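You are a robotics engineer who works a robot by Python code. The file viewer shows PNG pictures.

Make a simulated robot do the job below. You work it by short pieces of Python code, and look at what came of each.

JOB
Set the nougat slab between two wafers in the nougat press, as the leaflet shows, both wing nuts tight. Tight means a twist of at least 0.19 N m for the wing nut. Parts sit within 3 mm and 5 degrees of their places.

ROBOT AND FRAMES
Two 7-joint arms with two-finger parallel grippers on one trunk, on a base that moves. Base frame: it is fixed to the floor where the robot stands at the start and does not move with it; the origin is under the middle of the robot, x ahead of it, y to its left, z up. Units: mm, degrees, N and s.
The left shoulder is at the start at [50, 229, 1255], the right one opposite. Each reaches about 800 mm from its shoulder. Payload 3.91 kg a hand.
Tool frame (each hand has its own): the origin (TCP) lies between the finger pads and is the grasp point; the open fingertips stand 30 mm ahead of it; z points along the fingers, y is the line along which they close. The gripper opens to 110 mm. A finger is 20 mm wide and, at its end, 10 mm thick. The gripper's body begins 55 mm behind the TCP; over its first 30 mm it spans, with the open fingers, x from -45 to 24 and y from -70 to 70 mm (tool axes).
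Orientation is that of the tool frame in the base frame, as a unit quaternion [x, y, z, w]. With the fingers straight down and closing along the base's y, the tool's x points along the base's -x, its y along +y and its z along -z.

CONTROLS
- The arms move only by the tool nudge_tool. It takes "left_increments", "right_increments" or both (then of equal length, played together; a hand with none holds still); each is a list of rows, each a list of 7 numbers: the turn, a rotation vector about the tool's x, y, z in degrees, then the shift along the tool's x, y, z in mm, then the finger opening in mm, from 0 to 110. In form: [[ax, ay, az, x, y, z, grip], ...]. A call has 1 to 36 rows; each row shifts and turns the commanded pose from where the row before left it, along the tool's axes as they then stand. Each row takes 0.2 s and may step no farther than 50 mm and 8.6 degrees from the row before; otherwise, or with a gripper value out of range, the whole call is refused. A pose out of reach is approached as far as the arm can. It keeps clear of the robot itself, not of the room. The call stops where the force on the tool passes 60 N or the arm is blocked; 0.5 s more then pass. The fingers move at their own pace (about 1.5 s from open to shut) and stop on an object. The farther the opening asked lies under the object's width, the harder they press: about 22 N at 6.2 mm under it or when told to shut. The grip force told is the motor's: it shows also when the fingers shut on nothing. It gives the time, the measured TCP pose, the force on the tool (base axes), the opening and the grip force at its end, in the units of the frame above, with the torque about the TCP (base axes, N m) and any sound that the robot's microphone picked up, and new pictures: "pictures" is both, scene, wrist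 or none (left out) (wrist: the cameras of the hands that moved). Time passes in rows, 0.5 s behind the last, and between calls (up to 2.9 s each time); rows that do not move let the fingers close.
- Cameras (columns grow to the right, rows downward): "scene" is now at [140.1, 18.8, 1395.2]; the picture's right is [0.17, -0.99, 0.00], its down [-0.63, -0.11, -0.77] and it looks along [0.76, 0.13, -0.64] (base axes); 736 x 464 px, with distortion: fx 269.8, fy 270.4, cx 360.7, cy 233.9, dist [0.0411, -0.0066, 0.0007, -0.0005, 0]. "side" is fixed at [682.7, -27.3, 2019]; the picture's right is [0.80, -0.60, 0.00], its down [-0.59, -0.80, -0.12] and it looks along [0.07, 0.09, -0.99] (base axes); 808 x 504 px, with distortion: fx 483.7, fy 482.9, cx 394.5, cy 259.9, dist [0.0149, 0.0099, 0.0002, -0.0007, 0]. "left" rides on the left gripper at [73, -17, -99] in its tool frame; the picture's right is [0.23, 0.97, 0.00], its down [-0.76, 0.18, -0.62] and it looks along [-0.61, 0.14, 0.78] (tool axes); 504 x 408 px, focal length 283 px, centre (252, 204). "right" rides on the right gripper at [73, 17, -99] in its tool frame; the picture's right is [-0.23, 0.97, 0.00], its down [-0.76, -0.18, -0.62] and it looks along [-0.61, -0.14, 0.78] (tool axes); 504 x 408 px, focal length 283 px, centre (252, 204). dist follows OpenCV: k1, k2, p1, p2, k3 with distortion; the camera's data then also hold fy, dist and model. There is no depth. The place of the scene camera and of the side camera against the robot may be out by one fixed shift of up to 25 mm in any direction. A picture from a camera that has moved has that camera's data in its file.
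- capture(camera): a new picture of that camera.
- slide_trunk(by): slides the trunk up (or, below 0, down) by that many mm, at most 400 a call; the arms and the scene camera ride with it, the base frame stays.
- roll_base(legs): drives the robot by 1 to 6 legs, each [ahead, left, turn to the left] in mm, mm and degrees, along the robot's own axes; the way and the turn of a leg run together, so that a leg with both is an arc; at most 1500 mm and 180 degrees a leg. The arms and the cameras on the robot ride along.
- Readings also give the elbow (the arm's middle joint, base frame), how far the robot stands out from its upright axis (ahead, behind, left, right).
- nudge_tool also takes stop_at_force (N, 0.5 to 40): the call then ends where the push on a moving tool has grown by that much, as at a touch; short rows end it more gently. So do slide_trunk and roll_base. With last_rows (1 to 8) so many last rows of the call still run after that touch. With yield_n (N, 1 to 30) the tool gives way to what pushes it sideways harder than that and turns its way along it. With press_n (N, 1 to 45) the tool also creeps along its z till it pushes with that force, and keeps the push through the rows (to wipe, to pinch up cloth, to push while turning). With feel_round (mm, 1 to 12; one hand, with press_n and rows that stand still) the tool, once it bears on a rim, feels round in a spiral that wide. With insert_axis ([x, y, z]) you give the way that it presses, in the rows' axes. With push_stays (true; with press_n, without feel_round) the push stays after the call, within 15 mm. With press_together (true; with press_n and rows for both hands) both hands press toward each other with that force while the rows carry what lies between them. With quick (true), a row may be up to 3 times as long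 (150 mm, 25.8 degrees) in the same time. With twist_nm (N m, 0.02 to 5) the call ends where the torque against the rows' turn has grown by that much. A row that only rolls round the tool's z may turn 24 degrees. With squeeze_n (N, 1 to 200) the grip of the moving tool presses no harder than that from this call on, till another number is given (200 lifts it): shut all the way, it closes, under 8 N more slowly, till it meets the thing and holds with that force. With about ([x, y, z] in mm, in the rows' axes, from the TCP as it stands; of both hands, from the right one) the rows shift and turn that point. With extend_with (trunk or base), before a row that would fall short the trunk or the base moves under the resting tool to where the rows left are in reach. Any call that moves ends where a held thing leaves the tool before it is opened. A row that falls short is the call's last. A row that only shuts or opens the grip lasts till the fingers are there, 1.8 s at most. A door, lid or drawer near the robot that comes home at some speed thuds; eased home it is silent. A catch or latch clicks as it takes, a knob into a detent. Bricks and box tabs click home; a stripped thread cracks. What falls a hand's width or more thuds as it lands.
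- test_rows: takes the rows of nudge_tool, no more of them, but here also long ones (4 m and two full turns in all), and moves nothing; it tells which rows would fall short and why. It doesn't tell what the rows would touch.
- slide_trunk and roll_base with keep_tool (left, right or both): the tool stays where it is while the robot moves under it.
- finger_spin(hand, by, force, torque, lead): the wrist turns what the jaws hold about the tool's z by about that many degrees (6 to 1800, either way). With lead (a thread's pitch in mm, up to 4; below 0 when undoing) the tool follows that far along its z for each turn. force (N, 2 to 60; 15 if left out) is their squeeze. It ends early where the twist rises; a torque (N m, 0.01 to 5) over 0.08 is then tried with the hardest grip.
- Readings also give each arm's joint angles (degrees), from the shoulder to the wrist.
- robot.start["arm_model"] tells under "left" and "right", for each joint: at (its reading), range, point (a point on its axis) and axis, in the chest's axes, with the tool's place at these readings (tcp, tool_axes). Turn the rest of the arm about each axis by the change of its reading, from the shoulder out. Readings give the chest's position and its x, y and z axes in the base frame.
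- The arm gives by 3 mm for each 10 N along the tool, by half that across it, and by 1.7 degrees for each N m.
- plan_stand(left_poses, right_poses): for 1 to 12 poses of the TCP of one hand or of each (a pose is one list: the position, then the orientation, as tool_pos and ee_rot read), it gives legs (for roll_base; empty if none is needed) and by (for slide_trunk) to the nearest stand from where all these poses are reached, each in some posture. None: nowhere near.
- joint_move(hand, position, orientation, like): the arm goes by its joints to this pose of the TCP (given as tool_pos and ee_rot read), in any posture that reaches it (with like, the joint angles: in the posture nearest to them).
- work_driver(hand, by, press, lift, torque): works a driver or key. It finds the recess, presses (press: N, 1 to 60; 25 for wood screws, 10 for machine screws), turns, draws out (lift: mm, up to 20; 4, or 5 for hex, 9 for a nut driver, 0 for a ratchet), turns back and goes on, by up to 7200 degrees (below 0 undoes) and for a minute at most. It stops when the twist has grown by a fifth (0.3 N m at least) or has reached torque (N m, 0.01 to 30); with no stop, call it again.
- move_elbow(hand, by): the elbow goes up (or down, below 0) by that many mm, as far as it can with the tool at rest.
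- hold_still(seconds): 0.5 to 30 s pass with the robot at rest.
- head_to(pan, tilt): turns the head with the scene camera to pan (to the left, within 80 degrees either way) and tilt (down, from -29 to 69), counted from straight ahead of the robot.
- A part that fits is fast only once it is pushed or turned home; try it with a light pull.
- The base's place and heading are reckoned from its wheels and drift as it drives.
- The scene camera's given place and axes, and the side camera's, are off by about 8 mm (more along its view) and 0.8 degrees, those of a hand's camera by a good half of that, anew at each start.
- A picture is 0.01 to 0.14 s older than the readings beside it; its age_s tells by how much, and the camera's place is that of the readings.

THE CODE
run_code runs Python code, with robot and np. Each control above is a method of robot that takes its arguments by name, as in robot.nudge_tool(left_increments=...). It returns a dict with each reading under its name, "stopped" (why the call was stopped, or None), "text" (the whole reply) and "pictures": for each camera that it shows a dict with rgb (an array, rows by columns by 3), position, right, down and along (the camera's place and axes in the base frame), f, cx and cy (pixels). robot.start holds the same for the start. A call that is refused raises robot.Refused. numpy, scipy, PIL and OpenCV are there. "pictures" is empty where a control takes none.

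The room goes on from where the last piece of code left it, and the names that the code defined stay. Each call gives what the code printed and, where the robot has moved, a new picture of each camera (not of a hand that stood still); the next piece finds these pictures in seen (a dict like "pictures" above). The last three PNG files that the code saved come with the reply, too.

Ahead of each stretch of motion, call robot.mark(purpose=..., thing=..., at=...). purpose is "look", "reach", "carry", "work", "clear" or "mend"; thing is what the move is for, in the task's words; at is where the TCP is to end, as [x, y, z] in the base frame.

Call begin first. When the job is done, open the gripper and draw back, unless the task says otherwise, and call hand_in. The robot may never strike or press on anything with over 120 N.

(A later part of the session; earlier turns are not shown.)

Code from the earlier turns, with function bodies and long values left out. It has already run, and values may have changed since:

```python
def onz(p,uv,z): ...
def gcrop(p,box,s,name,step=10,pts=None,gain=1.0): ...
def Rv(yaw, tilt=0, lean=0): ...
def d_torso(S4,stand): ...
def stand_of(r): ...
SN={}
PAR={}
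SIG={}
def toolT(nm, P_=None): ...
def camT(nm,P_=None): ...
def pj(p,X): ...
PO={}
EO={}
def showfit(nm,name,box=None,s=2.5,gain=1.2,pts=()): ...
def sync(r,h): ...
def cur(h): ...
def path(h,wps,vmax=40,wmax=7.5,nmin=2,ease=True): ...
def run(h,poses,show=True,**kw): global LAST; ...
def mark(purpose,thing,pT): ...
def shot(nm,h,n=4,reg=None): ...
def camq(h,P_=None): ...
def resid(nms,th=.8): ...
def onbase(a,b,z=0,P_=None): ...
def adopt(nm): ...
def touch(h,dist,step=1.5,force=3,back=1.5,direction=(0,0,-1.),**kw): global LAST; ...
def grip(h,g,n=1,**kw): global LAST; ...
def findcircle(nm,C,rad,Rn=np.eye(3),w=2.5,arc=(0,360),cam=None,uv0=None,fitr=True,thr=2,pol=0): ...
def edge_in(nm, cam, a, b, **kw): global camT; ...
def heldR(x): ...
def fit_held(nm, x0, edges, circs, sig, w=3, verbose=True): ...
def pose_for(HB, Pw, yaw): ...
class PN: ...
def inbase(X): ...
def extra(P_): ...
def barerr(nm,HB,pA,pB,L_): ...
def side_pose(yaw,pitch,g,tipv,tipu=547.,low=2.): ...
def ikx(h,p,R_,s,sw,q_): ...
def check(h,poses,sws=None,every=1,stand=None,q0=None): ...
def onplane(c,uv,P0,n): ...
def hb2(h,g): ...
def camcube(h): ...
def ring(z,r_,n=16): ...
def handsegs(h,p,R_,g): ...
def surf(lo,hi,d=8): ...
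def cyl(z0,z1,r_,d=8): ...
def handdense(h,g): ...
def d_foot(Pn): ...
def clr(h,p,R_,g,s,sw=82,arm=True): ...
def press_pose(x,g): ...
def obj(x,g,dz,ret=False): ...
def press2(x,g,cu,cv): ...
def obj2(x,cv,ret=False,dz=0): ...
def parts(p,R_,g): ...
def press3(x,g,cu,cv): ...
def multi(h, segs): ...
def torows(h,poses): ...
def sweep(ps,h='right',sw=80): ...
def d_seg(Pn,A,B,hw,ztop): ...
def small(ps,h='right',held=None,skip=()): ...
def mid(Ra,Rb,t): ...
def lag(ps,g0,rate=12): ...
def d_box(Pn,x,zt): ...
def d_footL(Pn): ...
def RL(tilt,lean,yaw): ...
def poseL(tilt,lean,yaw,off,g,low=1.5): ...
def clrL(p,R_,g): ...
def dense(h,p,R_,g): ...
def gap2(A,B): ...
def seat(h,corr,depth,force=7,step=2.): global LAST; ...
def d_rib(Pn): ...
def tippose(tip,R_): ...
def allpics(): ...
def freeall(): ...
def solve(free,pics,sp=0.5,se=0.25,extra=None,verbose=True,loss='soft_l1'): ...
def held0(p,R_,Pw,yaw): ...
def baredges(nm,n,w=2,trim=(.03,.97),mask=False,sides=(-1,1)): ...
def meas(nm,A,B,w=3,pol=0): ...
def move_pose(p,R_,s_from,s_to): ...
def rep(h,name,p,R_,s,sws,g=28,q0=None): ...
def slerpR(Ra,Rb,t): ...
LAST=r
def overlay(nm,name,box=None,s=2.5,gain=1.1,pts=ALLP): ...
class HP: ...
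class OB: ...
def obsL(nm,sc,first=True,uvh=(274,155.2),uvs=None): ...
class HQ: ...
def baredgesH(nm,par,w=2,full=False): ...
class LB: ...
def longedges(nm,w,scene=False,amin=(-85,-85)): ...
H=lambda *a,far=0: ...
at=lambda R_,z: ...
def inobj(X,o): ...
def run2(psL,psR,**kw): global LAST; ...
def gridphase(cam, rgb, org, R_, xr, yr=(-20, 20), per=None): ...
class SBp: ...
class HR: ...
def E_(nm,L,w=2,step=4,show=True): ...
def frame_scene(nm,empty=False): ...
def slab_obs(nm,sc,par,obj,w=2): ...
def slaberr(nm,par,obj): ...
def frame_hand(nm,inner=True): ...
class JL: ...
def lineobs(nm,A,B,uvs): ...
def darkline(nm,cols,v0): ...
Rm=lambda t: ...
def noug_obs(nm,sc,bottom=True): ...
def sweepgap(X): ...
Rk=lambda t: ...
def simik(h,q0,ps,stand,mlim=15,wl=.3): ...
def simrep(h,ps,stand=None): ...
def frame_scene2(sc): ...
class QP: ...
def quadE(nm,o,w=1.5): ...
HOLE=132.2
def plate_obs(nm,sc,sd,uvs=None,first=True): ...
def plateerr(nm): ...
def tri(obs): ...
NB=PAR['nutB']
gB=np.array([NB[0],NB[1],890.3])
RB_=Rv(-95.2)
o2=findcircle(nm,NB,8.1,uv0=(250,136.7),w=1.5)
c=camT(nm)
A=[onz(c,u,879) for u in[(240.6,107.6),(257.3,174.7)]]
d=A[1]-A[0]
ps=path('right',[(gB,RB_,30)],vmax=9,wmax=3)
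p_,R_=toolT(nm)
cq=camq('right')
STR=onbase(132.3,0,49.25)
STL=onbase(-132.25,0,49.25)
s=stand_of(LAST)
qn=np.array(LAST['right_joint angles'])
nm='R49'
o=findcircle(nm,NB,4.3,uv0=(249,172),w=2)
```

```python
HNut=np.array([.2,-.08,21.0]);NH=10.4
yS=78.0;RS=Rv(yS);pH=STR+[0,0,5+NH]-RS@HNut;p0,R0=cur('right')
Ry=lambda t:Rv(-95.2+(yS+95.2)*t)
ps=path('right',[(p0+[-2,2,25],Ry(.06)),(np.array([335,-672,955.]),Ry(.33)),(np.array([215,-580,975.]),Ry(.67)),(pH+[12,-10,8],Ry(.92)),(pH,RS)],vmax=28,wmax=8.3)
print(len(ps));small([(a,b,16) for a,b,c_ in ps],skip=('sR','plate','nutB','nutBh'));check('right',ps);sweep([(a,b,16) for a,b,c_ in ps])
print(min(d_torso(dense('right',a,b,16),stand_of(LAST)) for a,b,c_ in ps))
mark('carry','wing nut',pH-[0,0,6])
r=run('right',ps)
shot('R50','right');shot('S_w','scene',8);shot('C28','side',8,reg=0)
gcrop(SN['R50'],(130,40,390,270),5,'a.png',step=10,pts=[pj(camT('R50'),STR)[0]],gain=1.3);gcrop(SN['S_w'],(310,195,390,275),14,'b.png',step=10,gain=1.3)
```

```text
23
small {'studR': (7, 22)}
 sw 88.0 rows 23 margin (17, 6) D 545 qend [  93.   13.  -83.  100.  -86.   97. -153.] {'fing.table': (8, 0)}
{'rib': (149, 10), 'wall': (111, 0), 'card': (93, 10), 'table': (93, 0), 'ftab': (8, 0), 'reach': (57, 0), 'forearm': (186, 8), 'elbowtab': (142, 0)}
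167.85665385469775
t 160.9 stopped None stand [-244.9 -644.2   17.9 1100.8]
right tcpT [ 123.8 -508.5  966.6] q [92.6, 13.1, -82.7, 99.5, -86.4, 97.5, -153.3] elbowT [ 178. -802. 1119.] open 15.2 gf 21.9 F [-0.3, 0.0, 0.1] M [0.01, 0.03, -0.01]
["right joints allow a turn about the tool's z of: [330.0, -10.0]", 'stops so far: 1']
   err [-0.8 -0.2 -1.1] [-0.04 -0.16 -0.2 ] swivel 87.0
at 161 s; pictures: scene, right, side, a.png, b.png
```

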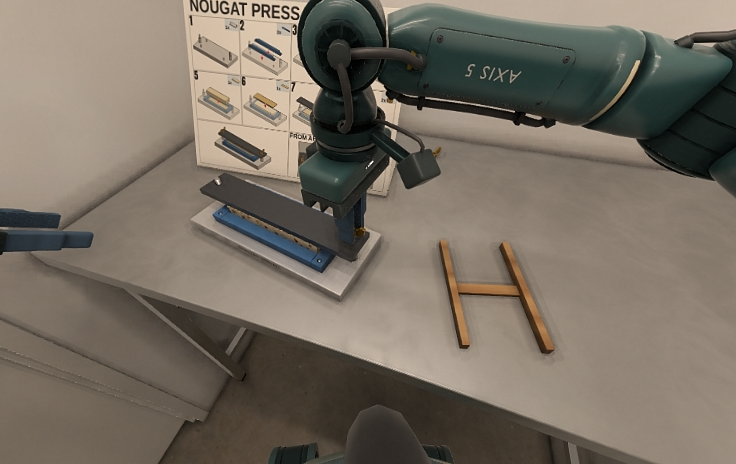

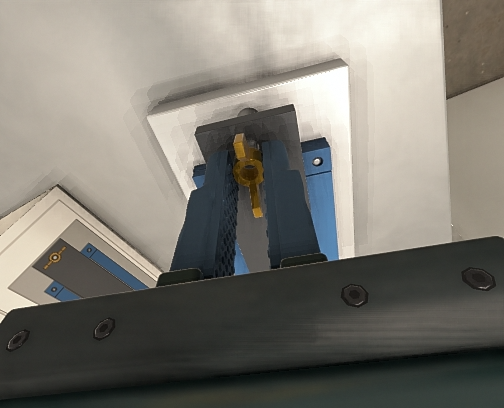

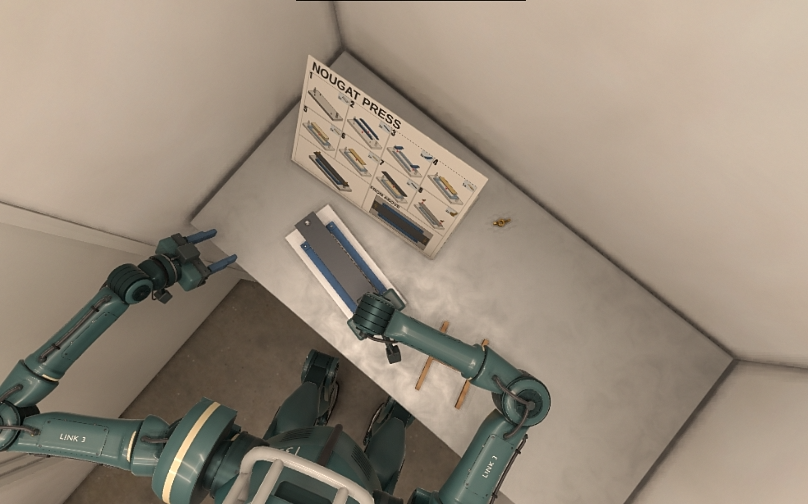

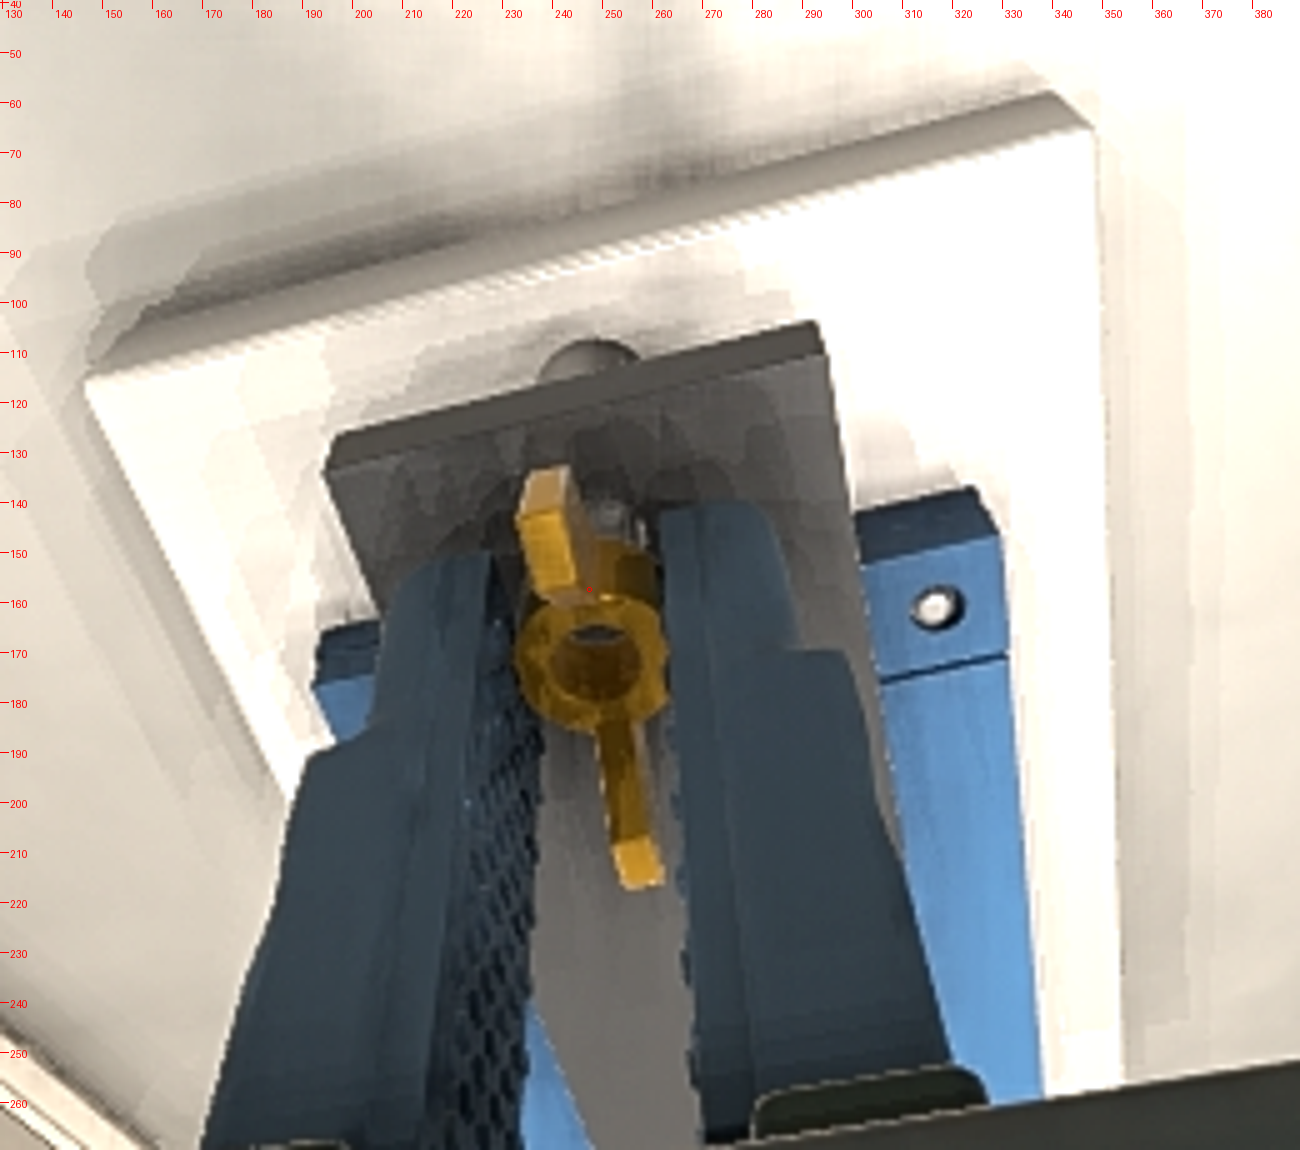

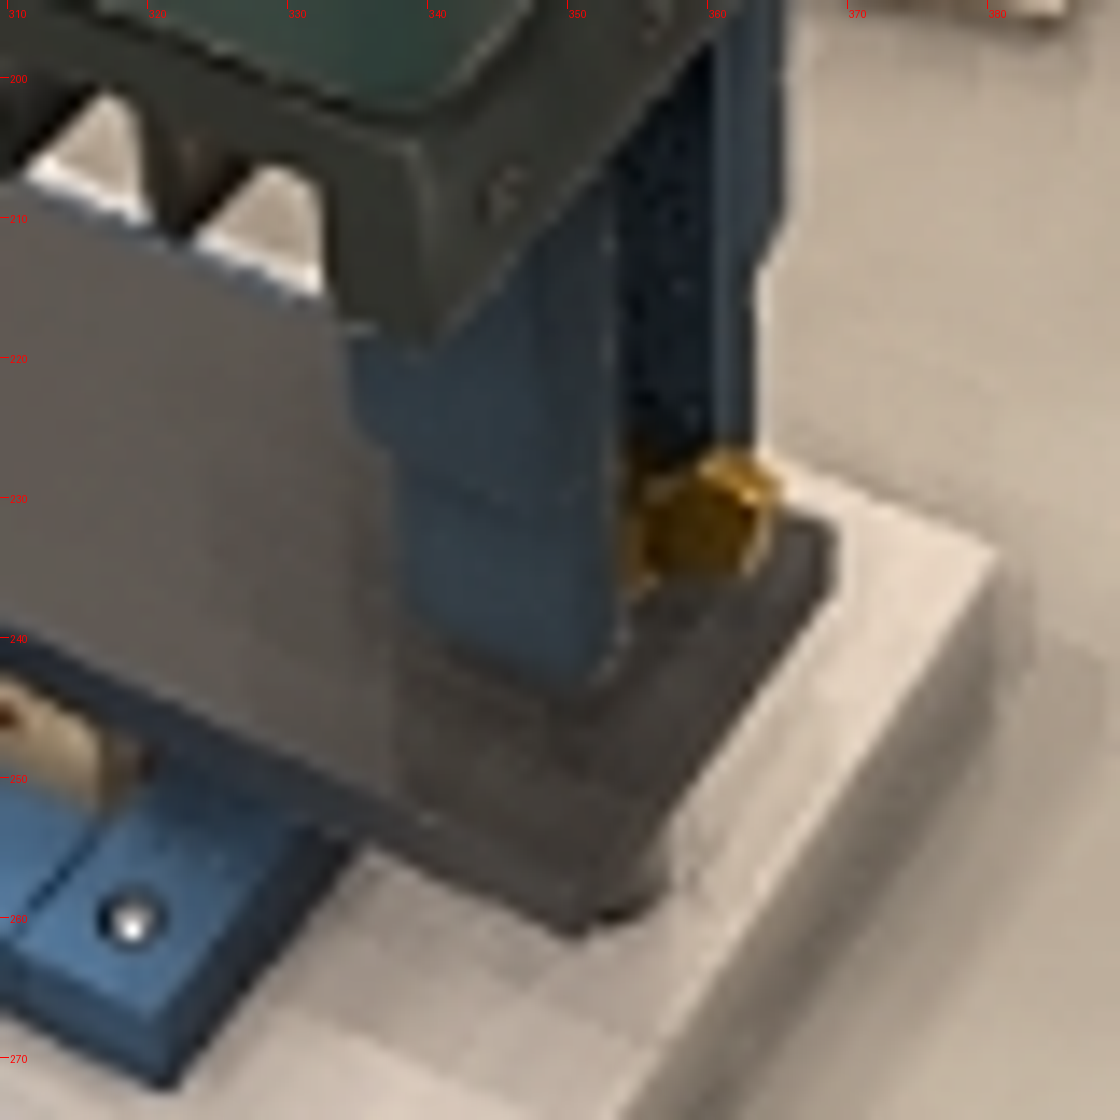

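```python
import inspect
print(list(PO.items())[-8:])
print([ (k,len(v)) for k,v in list(EO.items())[-10:]])
print(EO['R45'][:3] if 'R45' in EO else None)
print(PAR['n_R50'],PAR['n_R49'],PAR['n_R48'],PAR['n_R45'],PAR['n_R46'])
print(PAR['studs'],PAR['pins'],PAR['lb'],PAR['sb'],PAR['plate'],PAR['base'],PAR['hP'])
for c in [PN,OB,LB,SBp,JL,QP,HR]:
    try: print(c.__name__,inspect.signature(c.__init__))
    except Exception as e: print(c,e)
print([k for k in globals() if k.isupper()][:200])
p=camT('R50'); print({k:(v if k!='rgb' else v.shape) for k,v in p.items()})
gcrop(p,(0,0,504,408),2,'a.png',step=50)
gcrop(p,(180,70,330,220),6,'b.png',step=10)
```

```text
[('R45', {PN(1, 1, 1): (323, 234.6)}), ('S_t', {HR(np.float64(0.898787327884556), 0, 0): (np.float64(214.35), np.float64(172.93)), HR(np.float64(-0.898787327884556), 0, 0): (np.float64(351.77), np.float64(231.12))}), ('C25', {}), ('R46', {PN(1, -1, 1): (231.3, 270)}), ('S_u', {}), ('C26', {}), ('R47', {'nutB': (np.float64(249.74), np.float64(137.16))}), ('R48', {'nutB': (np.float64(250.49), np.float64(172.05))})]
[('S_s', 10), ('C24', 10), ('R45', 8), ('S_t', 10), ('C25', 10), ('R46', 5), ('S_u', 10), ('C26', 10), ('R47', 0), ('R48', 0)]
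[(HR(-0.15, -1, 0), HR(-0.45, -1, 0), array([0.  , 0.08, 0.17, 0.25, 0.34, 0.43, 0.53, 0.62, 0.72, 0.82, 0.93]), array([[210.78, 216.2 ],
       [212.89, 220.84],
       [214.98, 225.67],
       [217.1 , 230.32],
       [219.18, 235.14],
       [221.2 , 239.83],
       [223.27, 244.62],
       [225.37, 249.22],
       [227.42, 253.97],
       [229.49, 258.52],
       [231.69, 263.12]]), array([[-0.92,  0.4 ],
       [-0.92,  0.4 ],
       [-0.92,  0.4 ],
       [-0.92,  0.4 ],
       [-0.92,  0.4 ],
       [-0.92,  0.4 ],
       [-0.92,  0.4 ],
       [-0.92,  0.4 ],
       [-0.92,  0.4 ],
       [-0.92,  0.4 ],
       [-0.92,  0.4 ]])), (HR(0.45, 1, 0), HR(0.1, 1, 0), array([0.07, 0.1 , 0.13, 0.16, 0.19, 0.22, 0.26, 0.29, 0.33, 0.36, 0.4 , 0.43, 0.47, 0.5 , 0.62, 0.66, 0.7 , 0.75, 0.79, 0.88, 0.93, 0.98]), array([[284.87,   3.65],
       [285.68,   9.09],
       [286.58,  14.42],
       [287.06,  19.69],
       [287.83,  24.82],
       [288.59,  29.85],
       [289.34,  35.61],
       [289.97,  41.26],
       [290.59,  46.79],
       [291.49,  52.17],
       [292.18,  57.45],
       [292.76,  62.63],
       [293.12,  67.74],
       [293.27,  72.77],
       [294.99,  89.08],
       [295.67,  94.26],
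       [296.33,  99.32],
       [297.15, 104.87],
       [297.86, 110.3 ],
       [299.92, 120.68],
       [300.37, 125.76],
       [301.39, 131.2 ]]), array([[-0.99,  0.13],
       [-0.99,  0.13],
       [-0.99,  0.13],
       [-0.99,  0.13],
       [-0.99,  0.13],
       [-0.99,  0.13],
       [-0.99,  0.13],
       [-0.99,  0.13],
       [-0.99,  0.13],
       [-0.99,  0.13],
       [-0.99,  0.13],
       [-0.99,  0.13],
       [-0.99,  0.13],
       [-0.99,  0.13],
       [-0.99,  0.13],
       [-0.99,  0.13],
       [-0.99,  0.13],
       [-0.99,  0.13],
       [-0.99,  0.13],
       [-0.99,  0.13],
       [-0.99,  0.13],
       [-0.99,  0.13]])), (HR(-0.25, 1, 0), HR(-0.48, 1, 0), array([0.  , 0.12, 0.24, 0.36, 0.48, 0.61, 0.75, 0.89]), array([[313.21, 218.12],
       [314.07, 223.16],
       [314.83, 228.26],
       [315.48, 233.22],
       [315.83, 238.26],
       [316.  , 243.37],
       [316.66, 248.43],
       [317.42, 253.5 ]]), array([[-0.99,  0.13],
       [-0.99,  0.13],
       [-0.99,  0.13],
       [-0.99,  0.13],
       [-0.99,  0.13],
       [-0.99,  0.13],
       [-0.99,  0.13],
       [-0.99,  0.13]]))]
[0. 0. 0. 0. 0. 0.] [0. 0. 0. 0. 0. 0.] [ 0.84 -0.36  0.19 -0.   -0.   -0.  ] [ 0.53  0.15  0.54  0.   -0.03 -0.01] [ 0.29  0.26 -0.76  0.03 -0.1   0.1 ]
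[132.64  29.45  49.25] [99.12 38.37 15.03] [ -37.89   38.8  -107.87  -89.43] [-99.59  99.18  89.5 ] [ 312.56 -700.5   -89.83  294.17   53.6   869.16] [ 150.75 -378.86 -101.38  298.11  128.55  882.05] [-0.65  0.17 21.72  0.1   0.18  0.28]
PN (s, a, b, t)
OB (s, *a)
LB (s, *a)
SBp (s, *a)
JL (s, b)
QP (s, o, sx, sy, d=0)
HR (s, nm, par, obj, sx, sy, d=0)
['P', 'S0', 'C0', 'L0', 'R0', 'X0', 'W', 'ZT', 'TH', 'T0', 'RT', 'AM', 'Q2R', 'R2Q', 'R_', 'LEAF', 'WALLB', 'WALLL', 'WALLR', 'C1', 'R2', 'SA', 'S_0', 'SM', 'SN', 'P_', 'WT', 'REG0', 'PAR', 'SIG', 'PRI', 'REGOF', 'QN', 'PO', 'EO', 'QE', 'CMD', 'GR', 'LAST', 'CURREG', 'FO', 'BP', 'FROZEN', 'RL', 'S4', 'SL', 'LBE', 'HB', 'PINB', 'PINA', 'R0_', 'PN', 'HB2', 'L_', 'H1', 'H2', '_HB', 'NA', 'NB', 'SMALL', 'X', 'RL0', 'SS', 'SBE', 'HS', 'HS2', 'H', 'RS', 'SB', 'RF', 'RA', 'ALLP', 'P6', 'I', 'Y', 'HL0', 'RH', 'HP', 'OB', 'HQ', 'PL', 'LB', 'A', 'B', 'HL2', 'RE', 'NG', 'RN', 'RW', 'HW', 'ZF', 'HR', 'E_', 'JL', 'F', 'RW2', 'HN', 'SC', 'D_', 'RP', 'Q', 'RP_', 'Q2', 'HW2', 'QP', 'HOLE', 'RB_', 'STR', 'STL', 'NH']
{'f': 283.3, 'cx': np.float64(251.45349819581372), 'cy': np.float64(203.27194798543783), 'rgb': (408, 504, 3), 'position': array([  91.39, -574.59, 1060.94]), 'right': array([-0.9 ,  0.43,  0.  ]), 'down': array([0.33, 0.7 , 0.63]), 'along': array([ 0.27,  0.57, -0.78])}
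at 161 s; pictures: a.png, b.png
```

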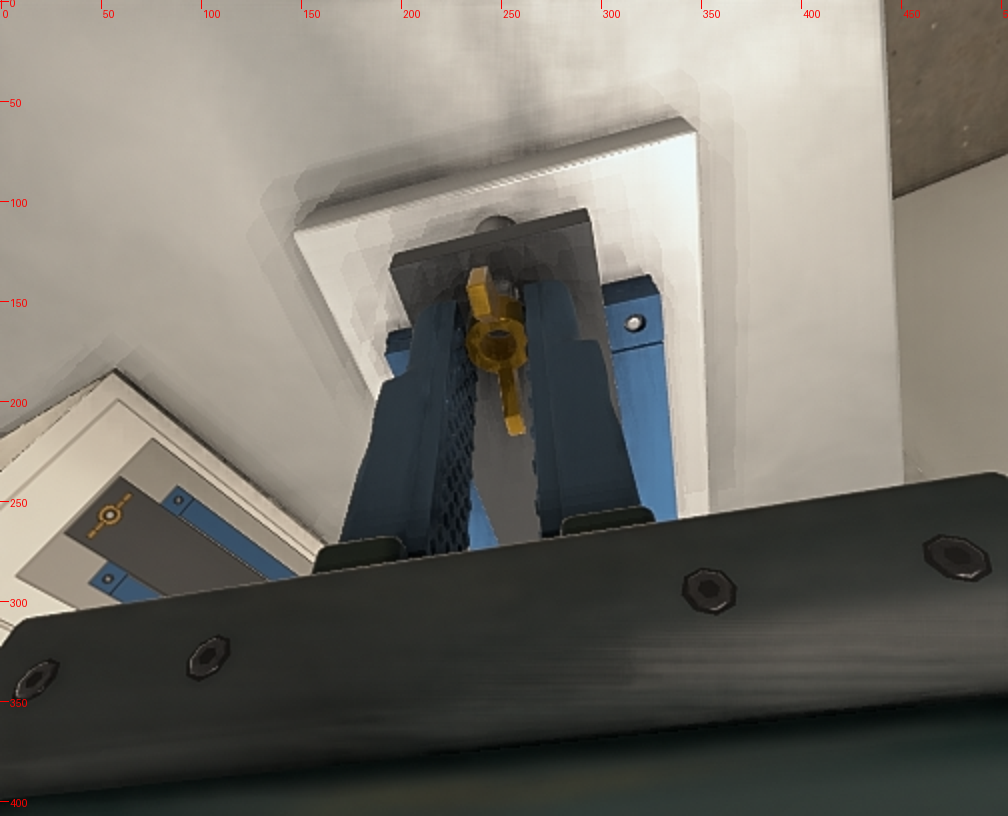

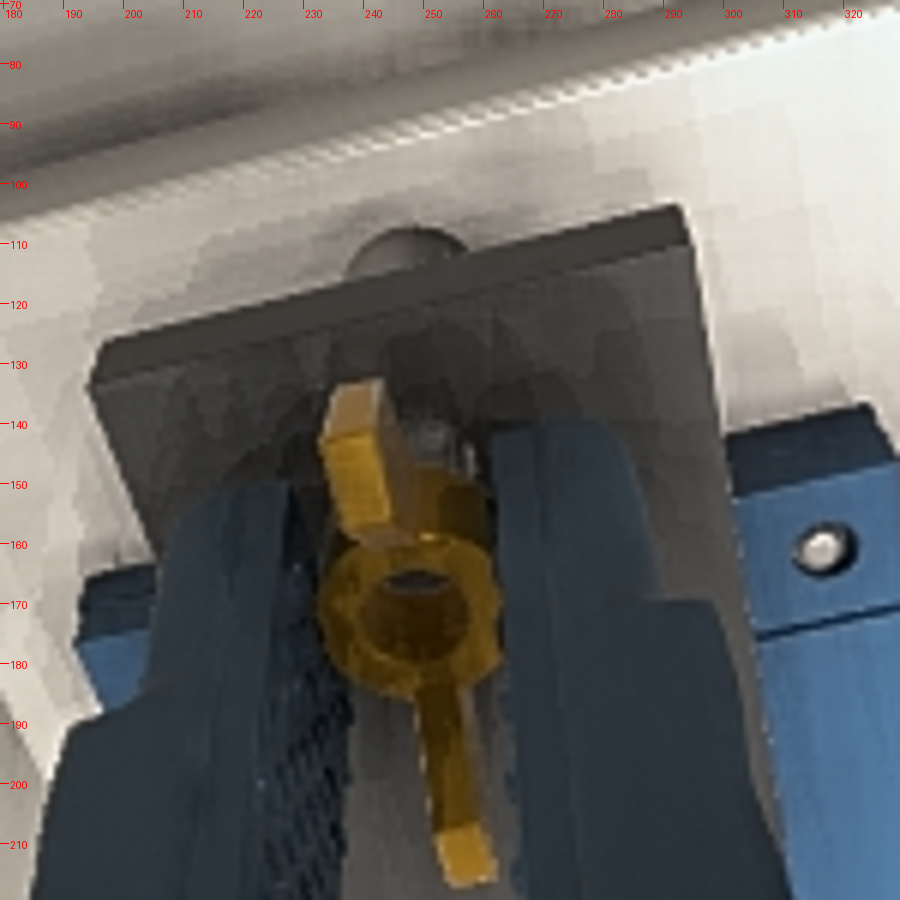

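```python
print([(e[0],e[1],len(e[2])) for e in EO['R46']])
print([(e[0],e[1],len(e[2])) for e in EO['R45']])
print([(e[0],e[1],len(e[2])) for e in EO['S_u']])
print(HOLE if 'HOLE' in globals() else None, STR, STL)
import dis
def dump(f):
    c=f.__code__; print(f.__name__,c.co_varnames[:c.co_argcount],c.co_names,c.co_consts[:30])
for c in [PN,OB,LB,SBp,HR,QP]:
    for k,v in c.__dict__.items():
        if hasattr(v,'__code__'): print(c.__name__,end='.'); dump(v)
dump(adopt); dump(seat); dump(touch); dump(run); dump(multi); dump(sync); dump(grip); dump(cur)
p=camT('R50')
for nm,X in [('pin',onbase(99.12,-38.37,15.03)),('pin2',onbase(99.12,38.37,15.03)),('stud',STR),('pl1',onbase(147.08,-26.8,39.3)),('pl2',onbase(147.08,26.8,39.3)),('NR',onbase(149.05,-64.27,0)),('FR',onbase(149.05,64.27,0))]:
    print(nm,pj(p,X))
```

```text
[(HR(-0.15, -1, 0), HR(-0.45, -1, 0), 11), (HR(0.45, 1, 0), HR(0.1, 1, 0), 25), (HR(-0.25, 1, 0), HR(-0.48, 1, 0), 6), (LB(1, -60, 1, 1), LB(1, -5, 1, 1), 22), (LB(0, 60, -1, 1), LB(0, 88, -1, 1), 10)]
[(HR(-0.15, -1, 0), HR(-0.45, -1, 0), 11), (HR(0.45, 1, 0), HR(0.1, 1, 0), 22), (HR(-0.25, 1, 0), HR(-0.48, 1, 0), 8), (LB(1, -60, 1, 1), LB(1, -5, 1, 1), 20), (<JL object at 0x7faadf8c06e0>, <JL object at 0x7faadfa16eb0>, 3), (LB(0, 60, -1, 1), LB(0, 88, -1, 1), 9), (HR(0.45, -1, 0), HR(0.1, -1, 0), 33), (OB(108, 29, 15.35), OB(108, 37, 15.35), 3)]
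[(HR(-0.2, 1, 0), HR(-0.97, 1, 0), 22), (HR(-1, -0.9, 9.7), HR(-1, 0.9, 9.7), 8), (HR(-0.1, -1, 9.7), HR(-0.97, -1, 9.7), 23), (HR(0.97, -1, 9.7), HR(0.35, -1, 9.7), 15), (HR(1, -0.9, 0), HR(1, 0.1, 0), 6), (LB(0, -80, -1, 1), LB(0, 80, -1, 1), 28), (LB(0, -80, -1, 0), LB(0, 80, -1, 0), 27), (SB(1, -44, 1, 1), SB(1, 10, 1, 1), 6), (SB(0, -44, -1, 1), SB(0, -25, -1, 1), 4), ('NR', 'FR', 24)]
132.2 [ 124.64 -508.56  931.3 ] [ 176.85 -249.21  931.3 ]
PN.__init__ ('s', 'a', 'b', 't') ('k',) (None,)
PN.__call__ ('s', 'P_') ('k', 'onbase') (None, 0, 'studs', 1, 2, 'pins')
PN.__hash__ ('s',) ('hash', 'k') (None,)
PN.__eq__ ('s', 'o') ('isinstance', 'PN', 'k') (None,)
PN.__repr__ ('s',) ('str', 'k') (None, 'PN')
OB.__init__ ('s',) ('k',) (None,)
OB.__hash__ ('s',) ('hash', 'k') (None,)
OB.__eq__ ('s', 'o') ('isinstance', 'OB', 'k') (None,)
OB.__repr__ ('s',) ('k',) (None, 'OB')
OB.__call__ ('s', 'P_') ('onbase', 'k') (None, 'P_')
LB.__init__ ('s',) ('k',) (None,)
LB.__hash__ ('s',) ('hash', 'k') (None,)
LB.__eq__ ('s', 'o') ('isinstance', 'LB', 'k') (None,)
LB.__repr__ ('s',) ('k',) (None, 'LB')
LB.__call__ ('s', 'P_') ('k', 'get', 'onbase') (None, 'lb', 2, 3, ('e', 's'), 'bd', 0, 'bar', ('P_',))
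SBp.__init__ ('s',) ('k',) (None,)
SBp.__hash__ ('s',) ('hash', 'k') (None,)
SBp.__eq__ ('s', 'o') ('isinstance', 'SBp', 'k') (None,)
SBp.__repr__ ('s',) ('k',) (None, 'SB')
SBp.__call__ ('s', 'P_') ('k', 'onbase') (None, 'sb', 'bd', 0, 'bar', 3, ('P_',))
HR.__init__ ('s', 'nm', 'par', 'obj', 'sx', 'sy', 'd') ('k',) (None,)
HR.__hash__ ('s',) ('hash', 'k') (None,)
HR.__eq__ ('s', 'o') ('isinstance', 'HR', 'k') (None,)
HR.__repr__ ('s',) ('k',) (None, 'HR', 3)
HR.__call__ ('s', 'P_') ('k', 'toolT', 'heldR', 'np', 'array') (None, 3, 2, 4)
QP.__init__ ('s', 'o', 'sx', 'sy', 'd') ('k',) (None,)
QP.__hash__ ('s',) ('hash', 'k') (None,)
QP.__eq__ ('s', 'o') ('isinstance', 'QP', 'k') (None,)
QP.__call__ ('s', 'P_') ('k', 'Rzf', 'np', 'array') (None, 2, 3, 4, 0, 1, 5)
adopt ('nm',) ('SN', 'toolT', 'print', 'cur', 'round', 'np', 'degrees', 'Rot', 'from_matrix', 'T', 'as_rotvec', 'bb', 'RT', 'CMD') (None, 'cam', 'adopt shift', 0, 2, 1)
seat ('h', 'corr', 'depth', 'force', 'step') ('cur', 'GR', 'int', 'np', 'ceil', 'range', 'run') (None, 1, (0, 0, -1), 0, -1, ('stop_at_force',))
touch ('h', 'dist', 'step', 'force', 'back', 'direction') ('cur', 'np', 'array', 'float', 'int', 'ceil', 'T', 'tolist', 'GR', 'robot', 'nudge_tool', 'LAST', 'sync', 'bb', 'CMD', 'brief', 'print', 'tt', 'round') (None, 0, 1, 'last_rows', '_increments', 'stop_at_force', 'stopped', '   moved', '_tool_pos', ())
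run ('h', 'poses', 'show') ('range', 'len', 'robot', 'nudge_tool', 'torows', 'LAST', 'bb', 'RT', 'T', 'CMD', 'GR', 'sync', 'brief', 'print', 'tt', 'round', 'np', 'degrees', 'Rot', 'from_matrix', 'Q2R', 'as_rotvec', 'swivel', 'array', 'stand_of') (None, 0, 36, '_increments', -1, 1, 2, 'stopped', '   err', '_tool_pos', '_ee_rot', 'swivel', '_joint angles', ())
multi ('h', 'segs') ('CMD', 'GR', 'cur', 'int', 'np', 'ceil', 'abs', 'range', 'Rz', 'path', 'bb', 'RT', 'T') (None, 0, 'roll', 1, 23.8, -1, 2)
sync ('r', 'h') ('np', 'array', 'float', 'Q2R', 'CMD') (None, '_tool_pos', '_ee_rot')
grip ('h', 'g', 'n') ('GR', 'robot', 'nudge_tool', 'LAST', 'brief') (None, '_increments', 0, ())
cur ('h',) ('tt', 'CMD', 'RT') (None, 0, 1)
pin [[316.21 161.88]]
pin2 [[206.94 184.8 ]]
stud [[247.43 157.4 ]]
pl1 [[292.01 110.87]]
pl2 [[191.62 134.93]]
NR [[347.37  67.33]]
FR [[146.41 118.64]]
at 161 s; pictures: none, as the robot has not moved
```

```python
PO['R50']={PN(1,-1,1):(316.4,160.8)}
L=[(OB(149.05,-55,0),OB(149.05,55,0)),(OB(140,64.27,0),OB(100,64.27,0)),
   (OB(147.08,-24,39.3),OB(147.08,24,39.3)),(OB(145,-26.8,39.3),OB(125,-26.8,39.3)),(OB(145,26.8,39.3),OB(132,26.8,39.3)),
   (OB(147.08,-24,29.6),OB(147.08,24,29.6)),
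   (LB(0,20,-1,1),LB(0,85,-1,1))]
E_('R50',L,w=4,step=3)
for e in EO['R50']:
    p=camT('R50'); A=e[0](PAR) if callable(e[0]) else None; B=e[1](PAR)
    uv=pj(p,A[None]+(B-A)[None]*e[2][:,None])
    print(e[0],e[1],len(e[2]),np.round(((e[3]-uv)*e[4]).sum(1).mean(),2),e[4][0])
solve(['n_R50'],['R50'],verbose=['n_R50'])
resid(['R50'],th=0.3)
showfit('R50','a.png',box=(130,40,380,260),s=4)
```

```text
R50 [37, 18, 0, 11, 8, 25, 21]
Traceback (most recent call last):
  File "code168", line 7, in <module>
    for e in EO['R50']:
             ~~^^^^^^^
KeyError: 'R50'
at 161 s; pictures: none, as the robot has not moved
```

```python
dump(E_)
out=E_('R50',L,w=4,step=3)
print(type(out))
EO['R50']=out
for e in EO['R50']:
    p=camT('R50'); A=e[0](PAR); B=e[1](PAR)
    uv=pj(p,A[None]+(B-A)[None]*e[2][:,None])
    print(e[0],e[1],len(e[2]),np.round(((e[3]-uv)*e[4]).sum(1).mean(),2),e[4][0])
solve(['n_R50'],['R50'],verbose=['n_R50'])
resid(['R50'],th=0.3)
showfit('R50','a.png',box=(130,40,380,260),s=4)
```

```text
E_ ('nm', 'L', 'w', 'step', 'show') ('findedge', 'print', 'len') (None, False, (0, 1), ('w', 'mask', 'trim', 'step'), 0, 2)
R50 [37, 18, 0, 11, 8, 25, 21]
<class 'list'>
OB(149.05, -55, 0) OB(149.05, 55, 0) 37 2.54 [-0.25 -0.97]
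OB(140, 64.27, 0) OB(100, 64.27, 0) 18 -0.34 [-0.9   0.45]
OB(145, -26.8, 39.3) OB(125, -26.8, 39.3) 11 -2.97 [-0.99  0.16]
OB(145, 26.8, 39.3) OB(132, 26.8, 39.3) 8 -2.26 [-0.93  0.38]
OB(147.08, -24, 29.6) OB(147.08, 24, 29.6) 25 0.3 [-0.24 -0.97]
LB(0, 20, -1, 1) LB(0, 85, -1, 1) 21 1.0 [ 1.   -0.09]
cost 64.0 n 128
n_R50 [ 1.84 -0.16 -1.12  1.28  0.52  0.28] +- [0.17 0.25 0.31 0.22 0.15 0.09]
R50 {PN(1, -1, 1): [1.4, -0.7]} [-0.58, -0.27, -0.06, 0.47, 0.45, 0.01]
at 161 s; pictures: a.png
```

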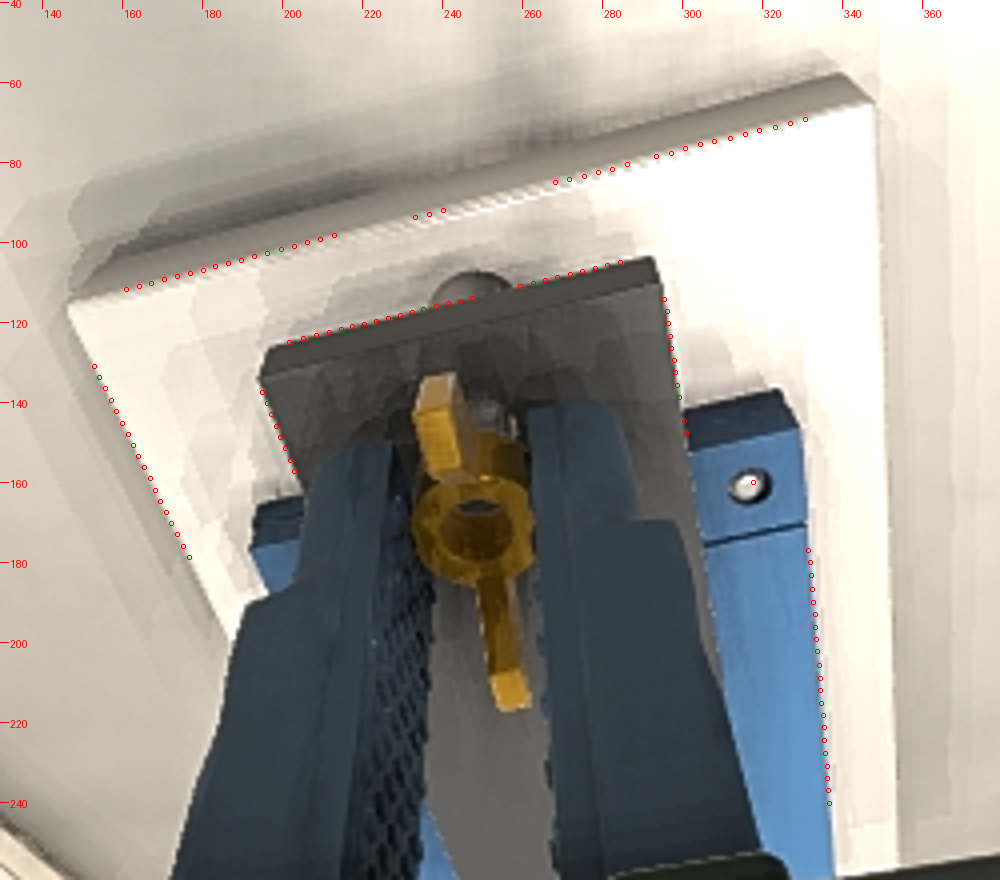

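```python
print(SIG['n_R50'],SIG['n_R46'])
PAR['n_R50']=np.zeros(6)
p=camT('R50')
t=np.radians(np.arange(0,360,15))
def circ(C,r): return np.array(C)[None]+np.c_[r*np.cos(t),r*np.sin(t),0*t]
pts=np.vstack([pj(p,circ(onbase(132.3,0,0),9)),pj(p,circ(onbase(132.3,0,39.3),4)),pj(p,circ(onbase(132.3,0,48.25),4))])
from PIL import Image,ImageDraw
def zoom(nm,box,s,name,pts=None,gamma=1.0,gain=1.0):
    im=SN[nm]['rgb'] if isinstance(SN[nm],dict) and 'rgb' in SN[nm] else camT(nm)['rgb']
    im=np.asarray(im,float)[box[1]:box[3],box[0]:box[2]]
    im=np.clip(255*gain*(im/255.)**gamma,0,255).astype(np.uint8)
    I_=Image.fromarray(im).resize((im.shape[1]*s,im.shape[0]*s),Image.BICUBIC); d=ImageDraw.Draw(I_)
    for x in range((box[0]+9)//10*10,box[2],10): d.line([((x-box[0]+.5)*s,0),((x-box[0]+.5)*s,8)],fill=(255,0,0)); d.text(((x-box[0]+.5)*s+2,8),str(x),fill=(255,0,0))
    for y in range((box[1]+9)//10*10,box[3],10): d.line([(0,(y-box[1]+.5)*s),(8,(y-box[1]+.5)*s)],fill=(255,0,0)); d.text((9,(y-box[1]+.5)*s-5),str(y),fill=(255,0,0))
    if pts is not None:
        for u,v in pts:
            x,y=(u-box[0]+.5)*s,(v-box[1]+.5)*s; d.ellipse([x-1.5,y-1.5,x+1.5,y+1.5],outline=(255,0,0))
    I_.save(name)
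zoom('R50',(215,95,285,190),10,'a.png',pts,gamma=0.6)
zoom('R50',(215,95,285,190),10,'b.png',None,gamma=0.6)
```

```text
[0.7  0.7  0.7  0.06 0.06 0.06] [0.7  0.7  0.7  0.06 0.06 0.06]
at 161 s; pictures: a.png, b.png
```

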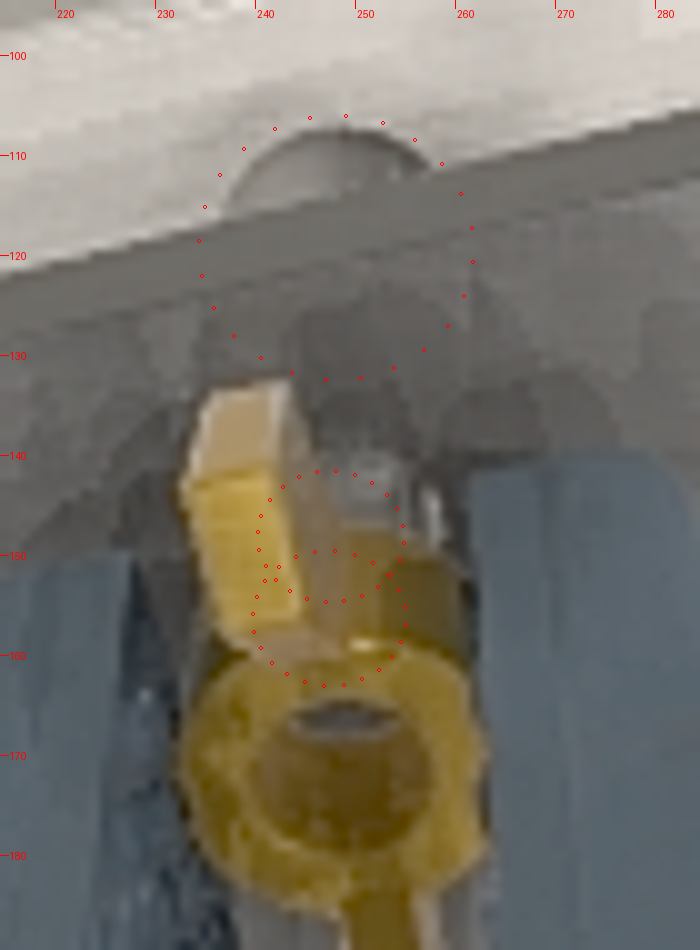

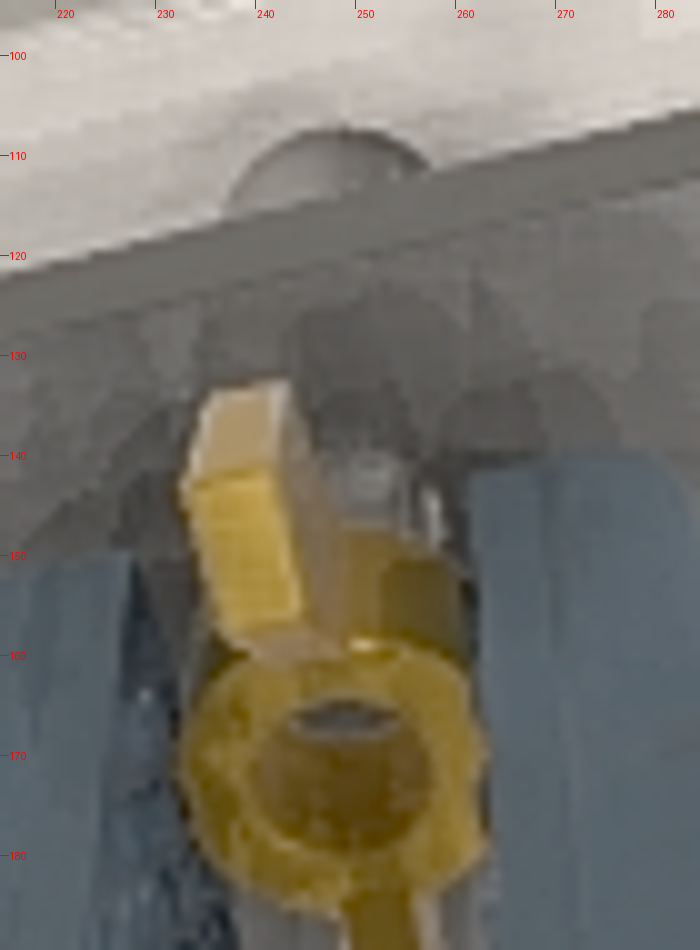

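```python
from scipy.ndimage import map_coordinates
from scipy.optimize import least_squares
p=camT('R50'); g=p['rgb'].astype(float).mean(2)
# radial edge points on the foot
c=np.array([248.0,119.0]); P2=[]
for a in np.radians(np.arange(205,318,6)):
    d=np.array([np.cos(a),np.sin(a)]); rr=np.arange(8,16,0.1)
    v=map_coordinates(g,[c[1]+rr*d[1],c[0]+rr*d[0]],order=3); dv=np.gradient(v); k=np.argmax(dv); P2.append(c+rr[k]*d)
P2=np.array(P2)
X=np.array([inbase(onz(p,uv,PAR['base'][5]).ravel()) for uv in P2])
def f(x): return np.hypot(X[:,0]-x[0],X[:,1]-x[1])-x[2]
s=least_squares(f,[132,0,8]); print(s.x,np.round(s.fun,2))
s=least_squares(lambda x:f([x[0],x[1],8]),[132,0]); print(s.x,np.round(s.fun,2))
print(findcircle('R50',onbase(99.12,-38.37,15.35),3.0))
print(inbase(onz(p,(316.4,160.8),PAR['base'][5]+15.1).ravel()))
zoom('R50',(290,125,345,190),12,'a.png',np.vstack([pj(p,circ(onbase(99.12,-38.37,15.35),3)),pj(p,np.array([onbase(a,b,z) for a,b,z in [(107.87,-46.6,15.35),(107.87,-46.6,0),(89.43,-46.6,15.35)]]))]),gamma=0.8)
print(PAR['bar'],PAR['bd'],PAR['lb'],PAR['sb'])
```

```text
[132.31  -0.37   8.16] [-0.03 -0.02 -0.    0.01  0.02  0.02  0.02 -0.05  0.14  0.05 -0.04 -0.13 -0.04 -0.09  0.05  0.06 -0.01  0.05 -0.02]
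[132.49  -0.37] [ 0.02  0.02  0.02  0.02  0.02  0.01  0.01 -0.06  0.11  0.03 -0.06 -0.15 -0.06 -0.1   0.05  0.06  0.01  0.08  0.03]
((np.float64(316.5), np.float64(161.26)), np.float64(2.01), 0.08, 48)
[ 99.96 -38.57  15.1 ]
[198.24  76.73  17.6   15.35] [8.9  9.23 7.04] [ -37.89   38.8  -107.87  -89.43] [-99.59  99.18  89.5 ]
at 161 s; pictures: a.png
```

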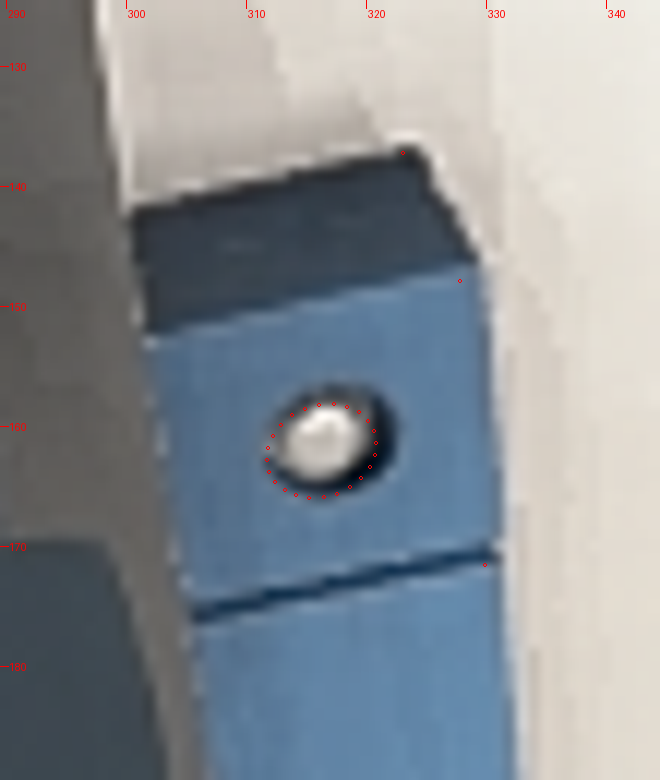

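```python
PAR['n_R50']=np.zeros(6); p=camT('R50')
uvf=pj(p,onbase(132.4,-0.37,0))[0]
PO['R50']={PN(1,-1,1):(316.5,161.2),OB(132.3,0,0):tuple(uvf)}
EO['R50']=[]
solve(['n_R50'],['R50'],verbose=['n_R50'],sp=0.3); resid(['R50'],th=0.1)
adopt('R50')
pT,RT_=cur('right'); print(pT,RT_)
p=camT('R50')
print(findcircle('R50',pT+RT_@np.array(HNut),4.3))
print('hub top proj',pj(p,pT+RT_@np.array(HNut)))
top=pT+RT_@np.array(HNut); bot=top+RT_[:,2]*NH
print('nut bottom',bot,'stud',STR,'corr',STR-bot)
print(LAST['text'])
```

```text
cost 0.6 n 10
n_R50 [ 0.3   0.06  0.41  0.    0.   -0.01] +- [0.17 0.33 0.6  0.06 0.06 0.06]
R50 {PN(1, -1, 1): [0.0, 0.2], OB(132.3, 0, 0): [-0.1, -0.1]} []
adopt shift [-0.58  0.24 -0.4 ] [-0.08 -0.16 -0.12]
[ 124.03 -508.1   967.31] [[-0.21 -0.98  0.  ]
 [-0.98  0.21 -0.  ]
 [ 0.   -0.   -1.  ]]
((np.float64(248.94), np.float64(172.36)), np.float64(4.33), 0.1, 47)
hub top proj [[248.91 172.41]]
nut bottom [ 124.15 -508.36  935.91] stud [ 124.64 -508.56  931.3 ] corr [ 0.49 -0.2  -4.6 ]
time: 160.9
left_tool_pos: [426.6, 339.9, 951.9]
left_ee_rot: [-0.035, 0.926, 0.013, 0.375]
left_wrist_force: [-0.1, -0.5, -0.5]
left_torque: [0.01, -0.03, -0.01]
left_opening: 63.8
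left_finger_force: 0.0
left_joint angles: [59.9, 108.6, -69.4, 123.2, 108.0, -35.6, -20.6]
left_elbow: [20.3, 229.7, 1145.8]
right_tool_pos: [640.1, 12.9, 966.6]
right_ee_rot: [0.721, -0.693, 0.001, -0.001]
right_wrist_force: [-0.3, 0.0, 0.1]
right_torque: [0.01, 0.03, -0.01]
right_opening: 15.2
right_finger_force: 21.9
right_joint angles: [92.6, 13.1, -82.7, 99.5, -86.4, 97.5, -153.3]
right_elbow: [765.6, -258.2, 1118.8]
right joints allow a turn about the tool's z of: [330.0, -10.0]
trunk travel left (down, up): [-321.0, 182.0]
robot x, y, heading: [316.8, -208.3, 32.2]
stands out: [454.0, 295.0, 588.0, 332.0]
chest position: [317.0, -210.6, 1100.8]
chest axes: [[0.8445, 0.5356, 0.0], [-0.5356, 0.8445, 0.0], [0.0, 0.0, 1.0]]
head pan, tilt: [0.0, 48.1]
stops so far: 1
at 161 s; pictures: none, as the robot has not moved
```

```python
pT,RT_=cur('right')
mark('carry','wing nut onto the right stud',pT+np.array([0.49,-0.2,-6]))
r=seat('right',np.array([0.49,-0.2,0.0]),9,force=3,step=1.5)
print(cur('right')[0])
shot('R51','right')
zoom('R51',(215,95,285,190),10,'a.png',None,gamma=0.6)
```

```text
t 162.7 stopped None stand [-244.7 -644.1   17.9 1100.8]
right tcpT [ 125.  -508.4  958.2] q [91.8, 13.3, -83.4, 99.8, -87.3, 96.7, -153.1] elbowT [ 179. -800. 1113.] open 15.2 gf 21.8 F [0.6, -0.4, -1.2] M [0.01, 0.03, -0.01]
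["right joints allow a turn about the tool's z of: [330.0, -10.0]", 'stops so far: 1']
   err [ 0.5 -0.1 -0.1] [ 0.04  0.   -0.08] swivel 87.0
[ 124.52 -508.3   958.31]
at 163 s; pictures: scene, right, side, a.png
```

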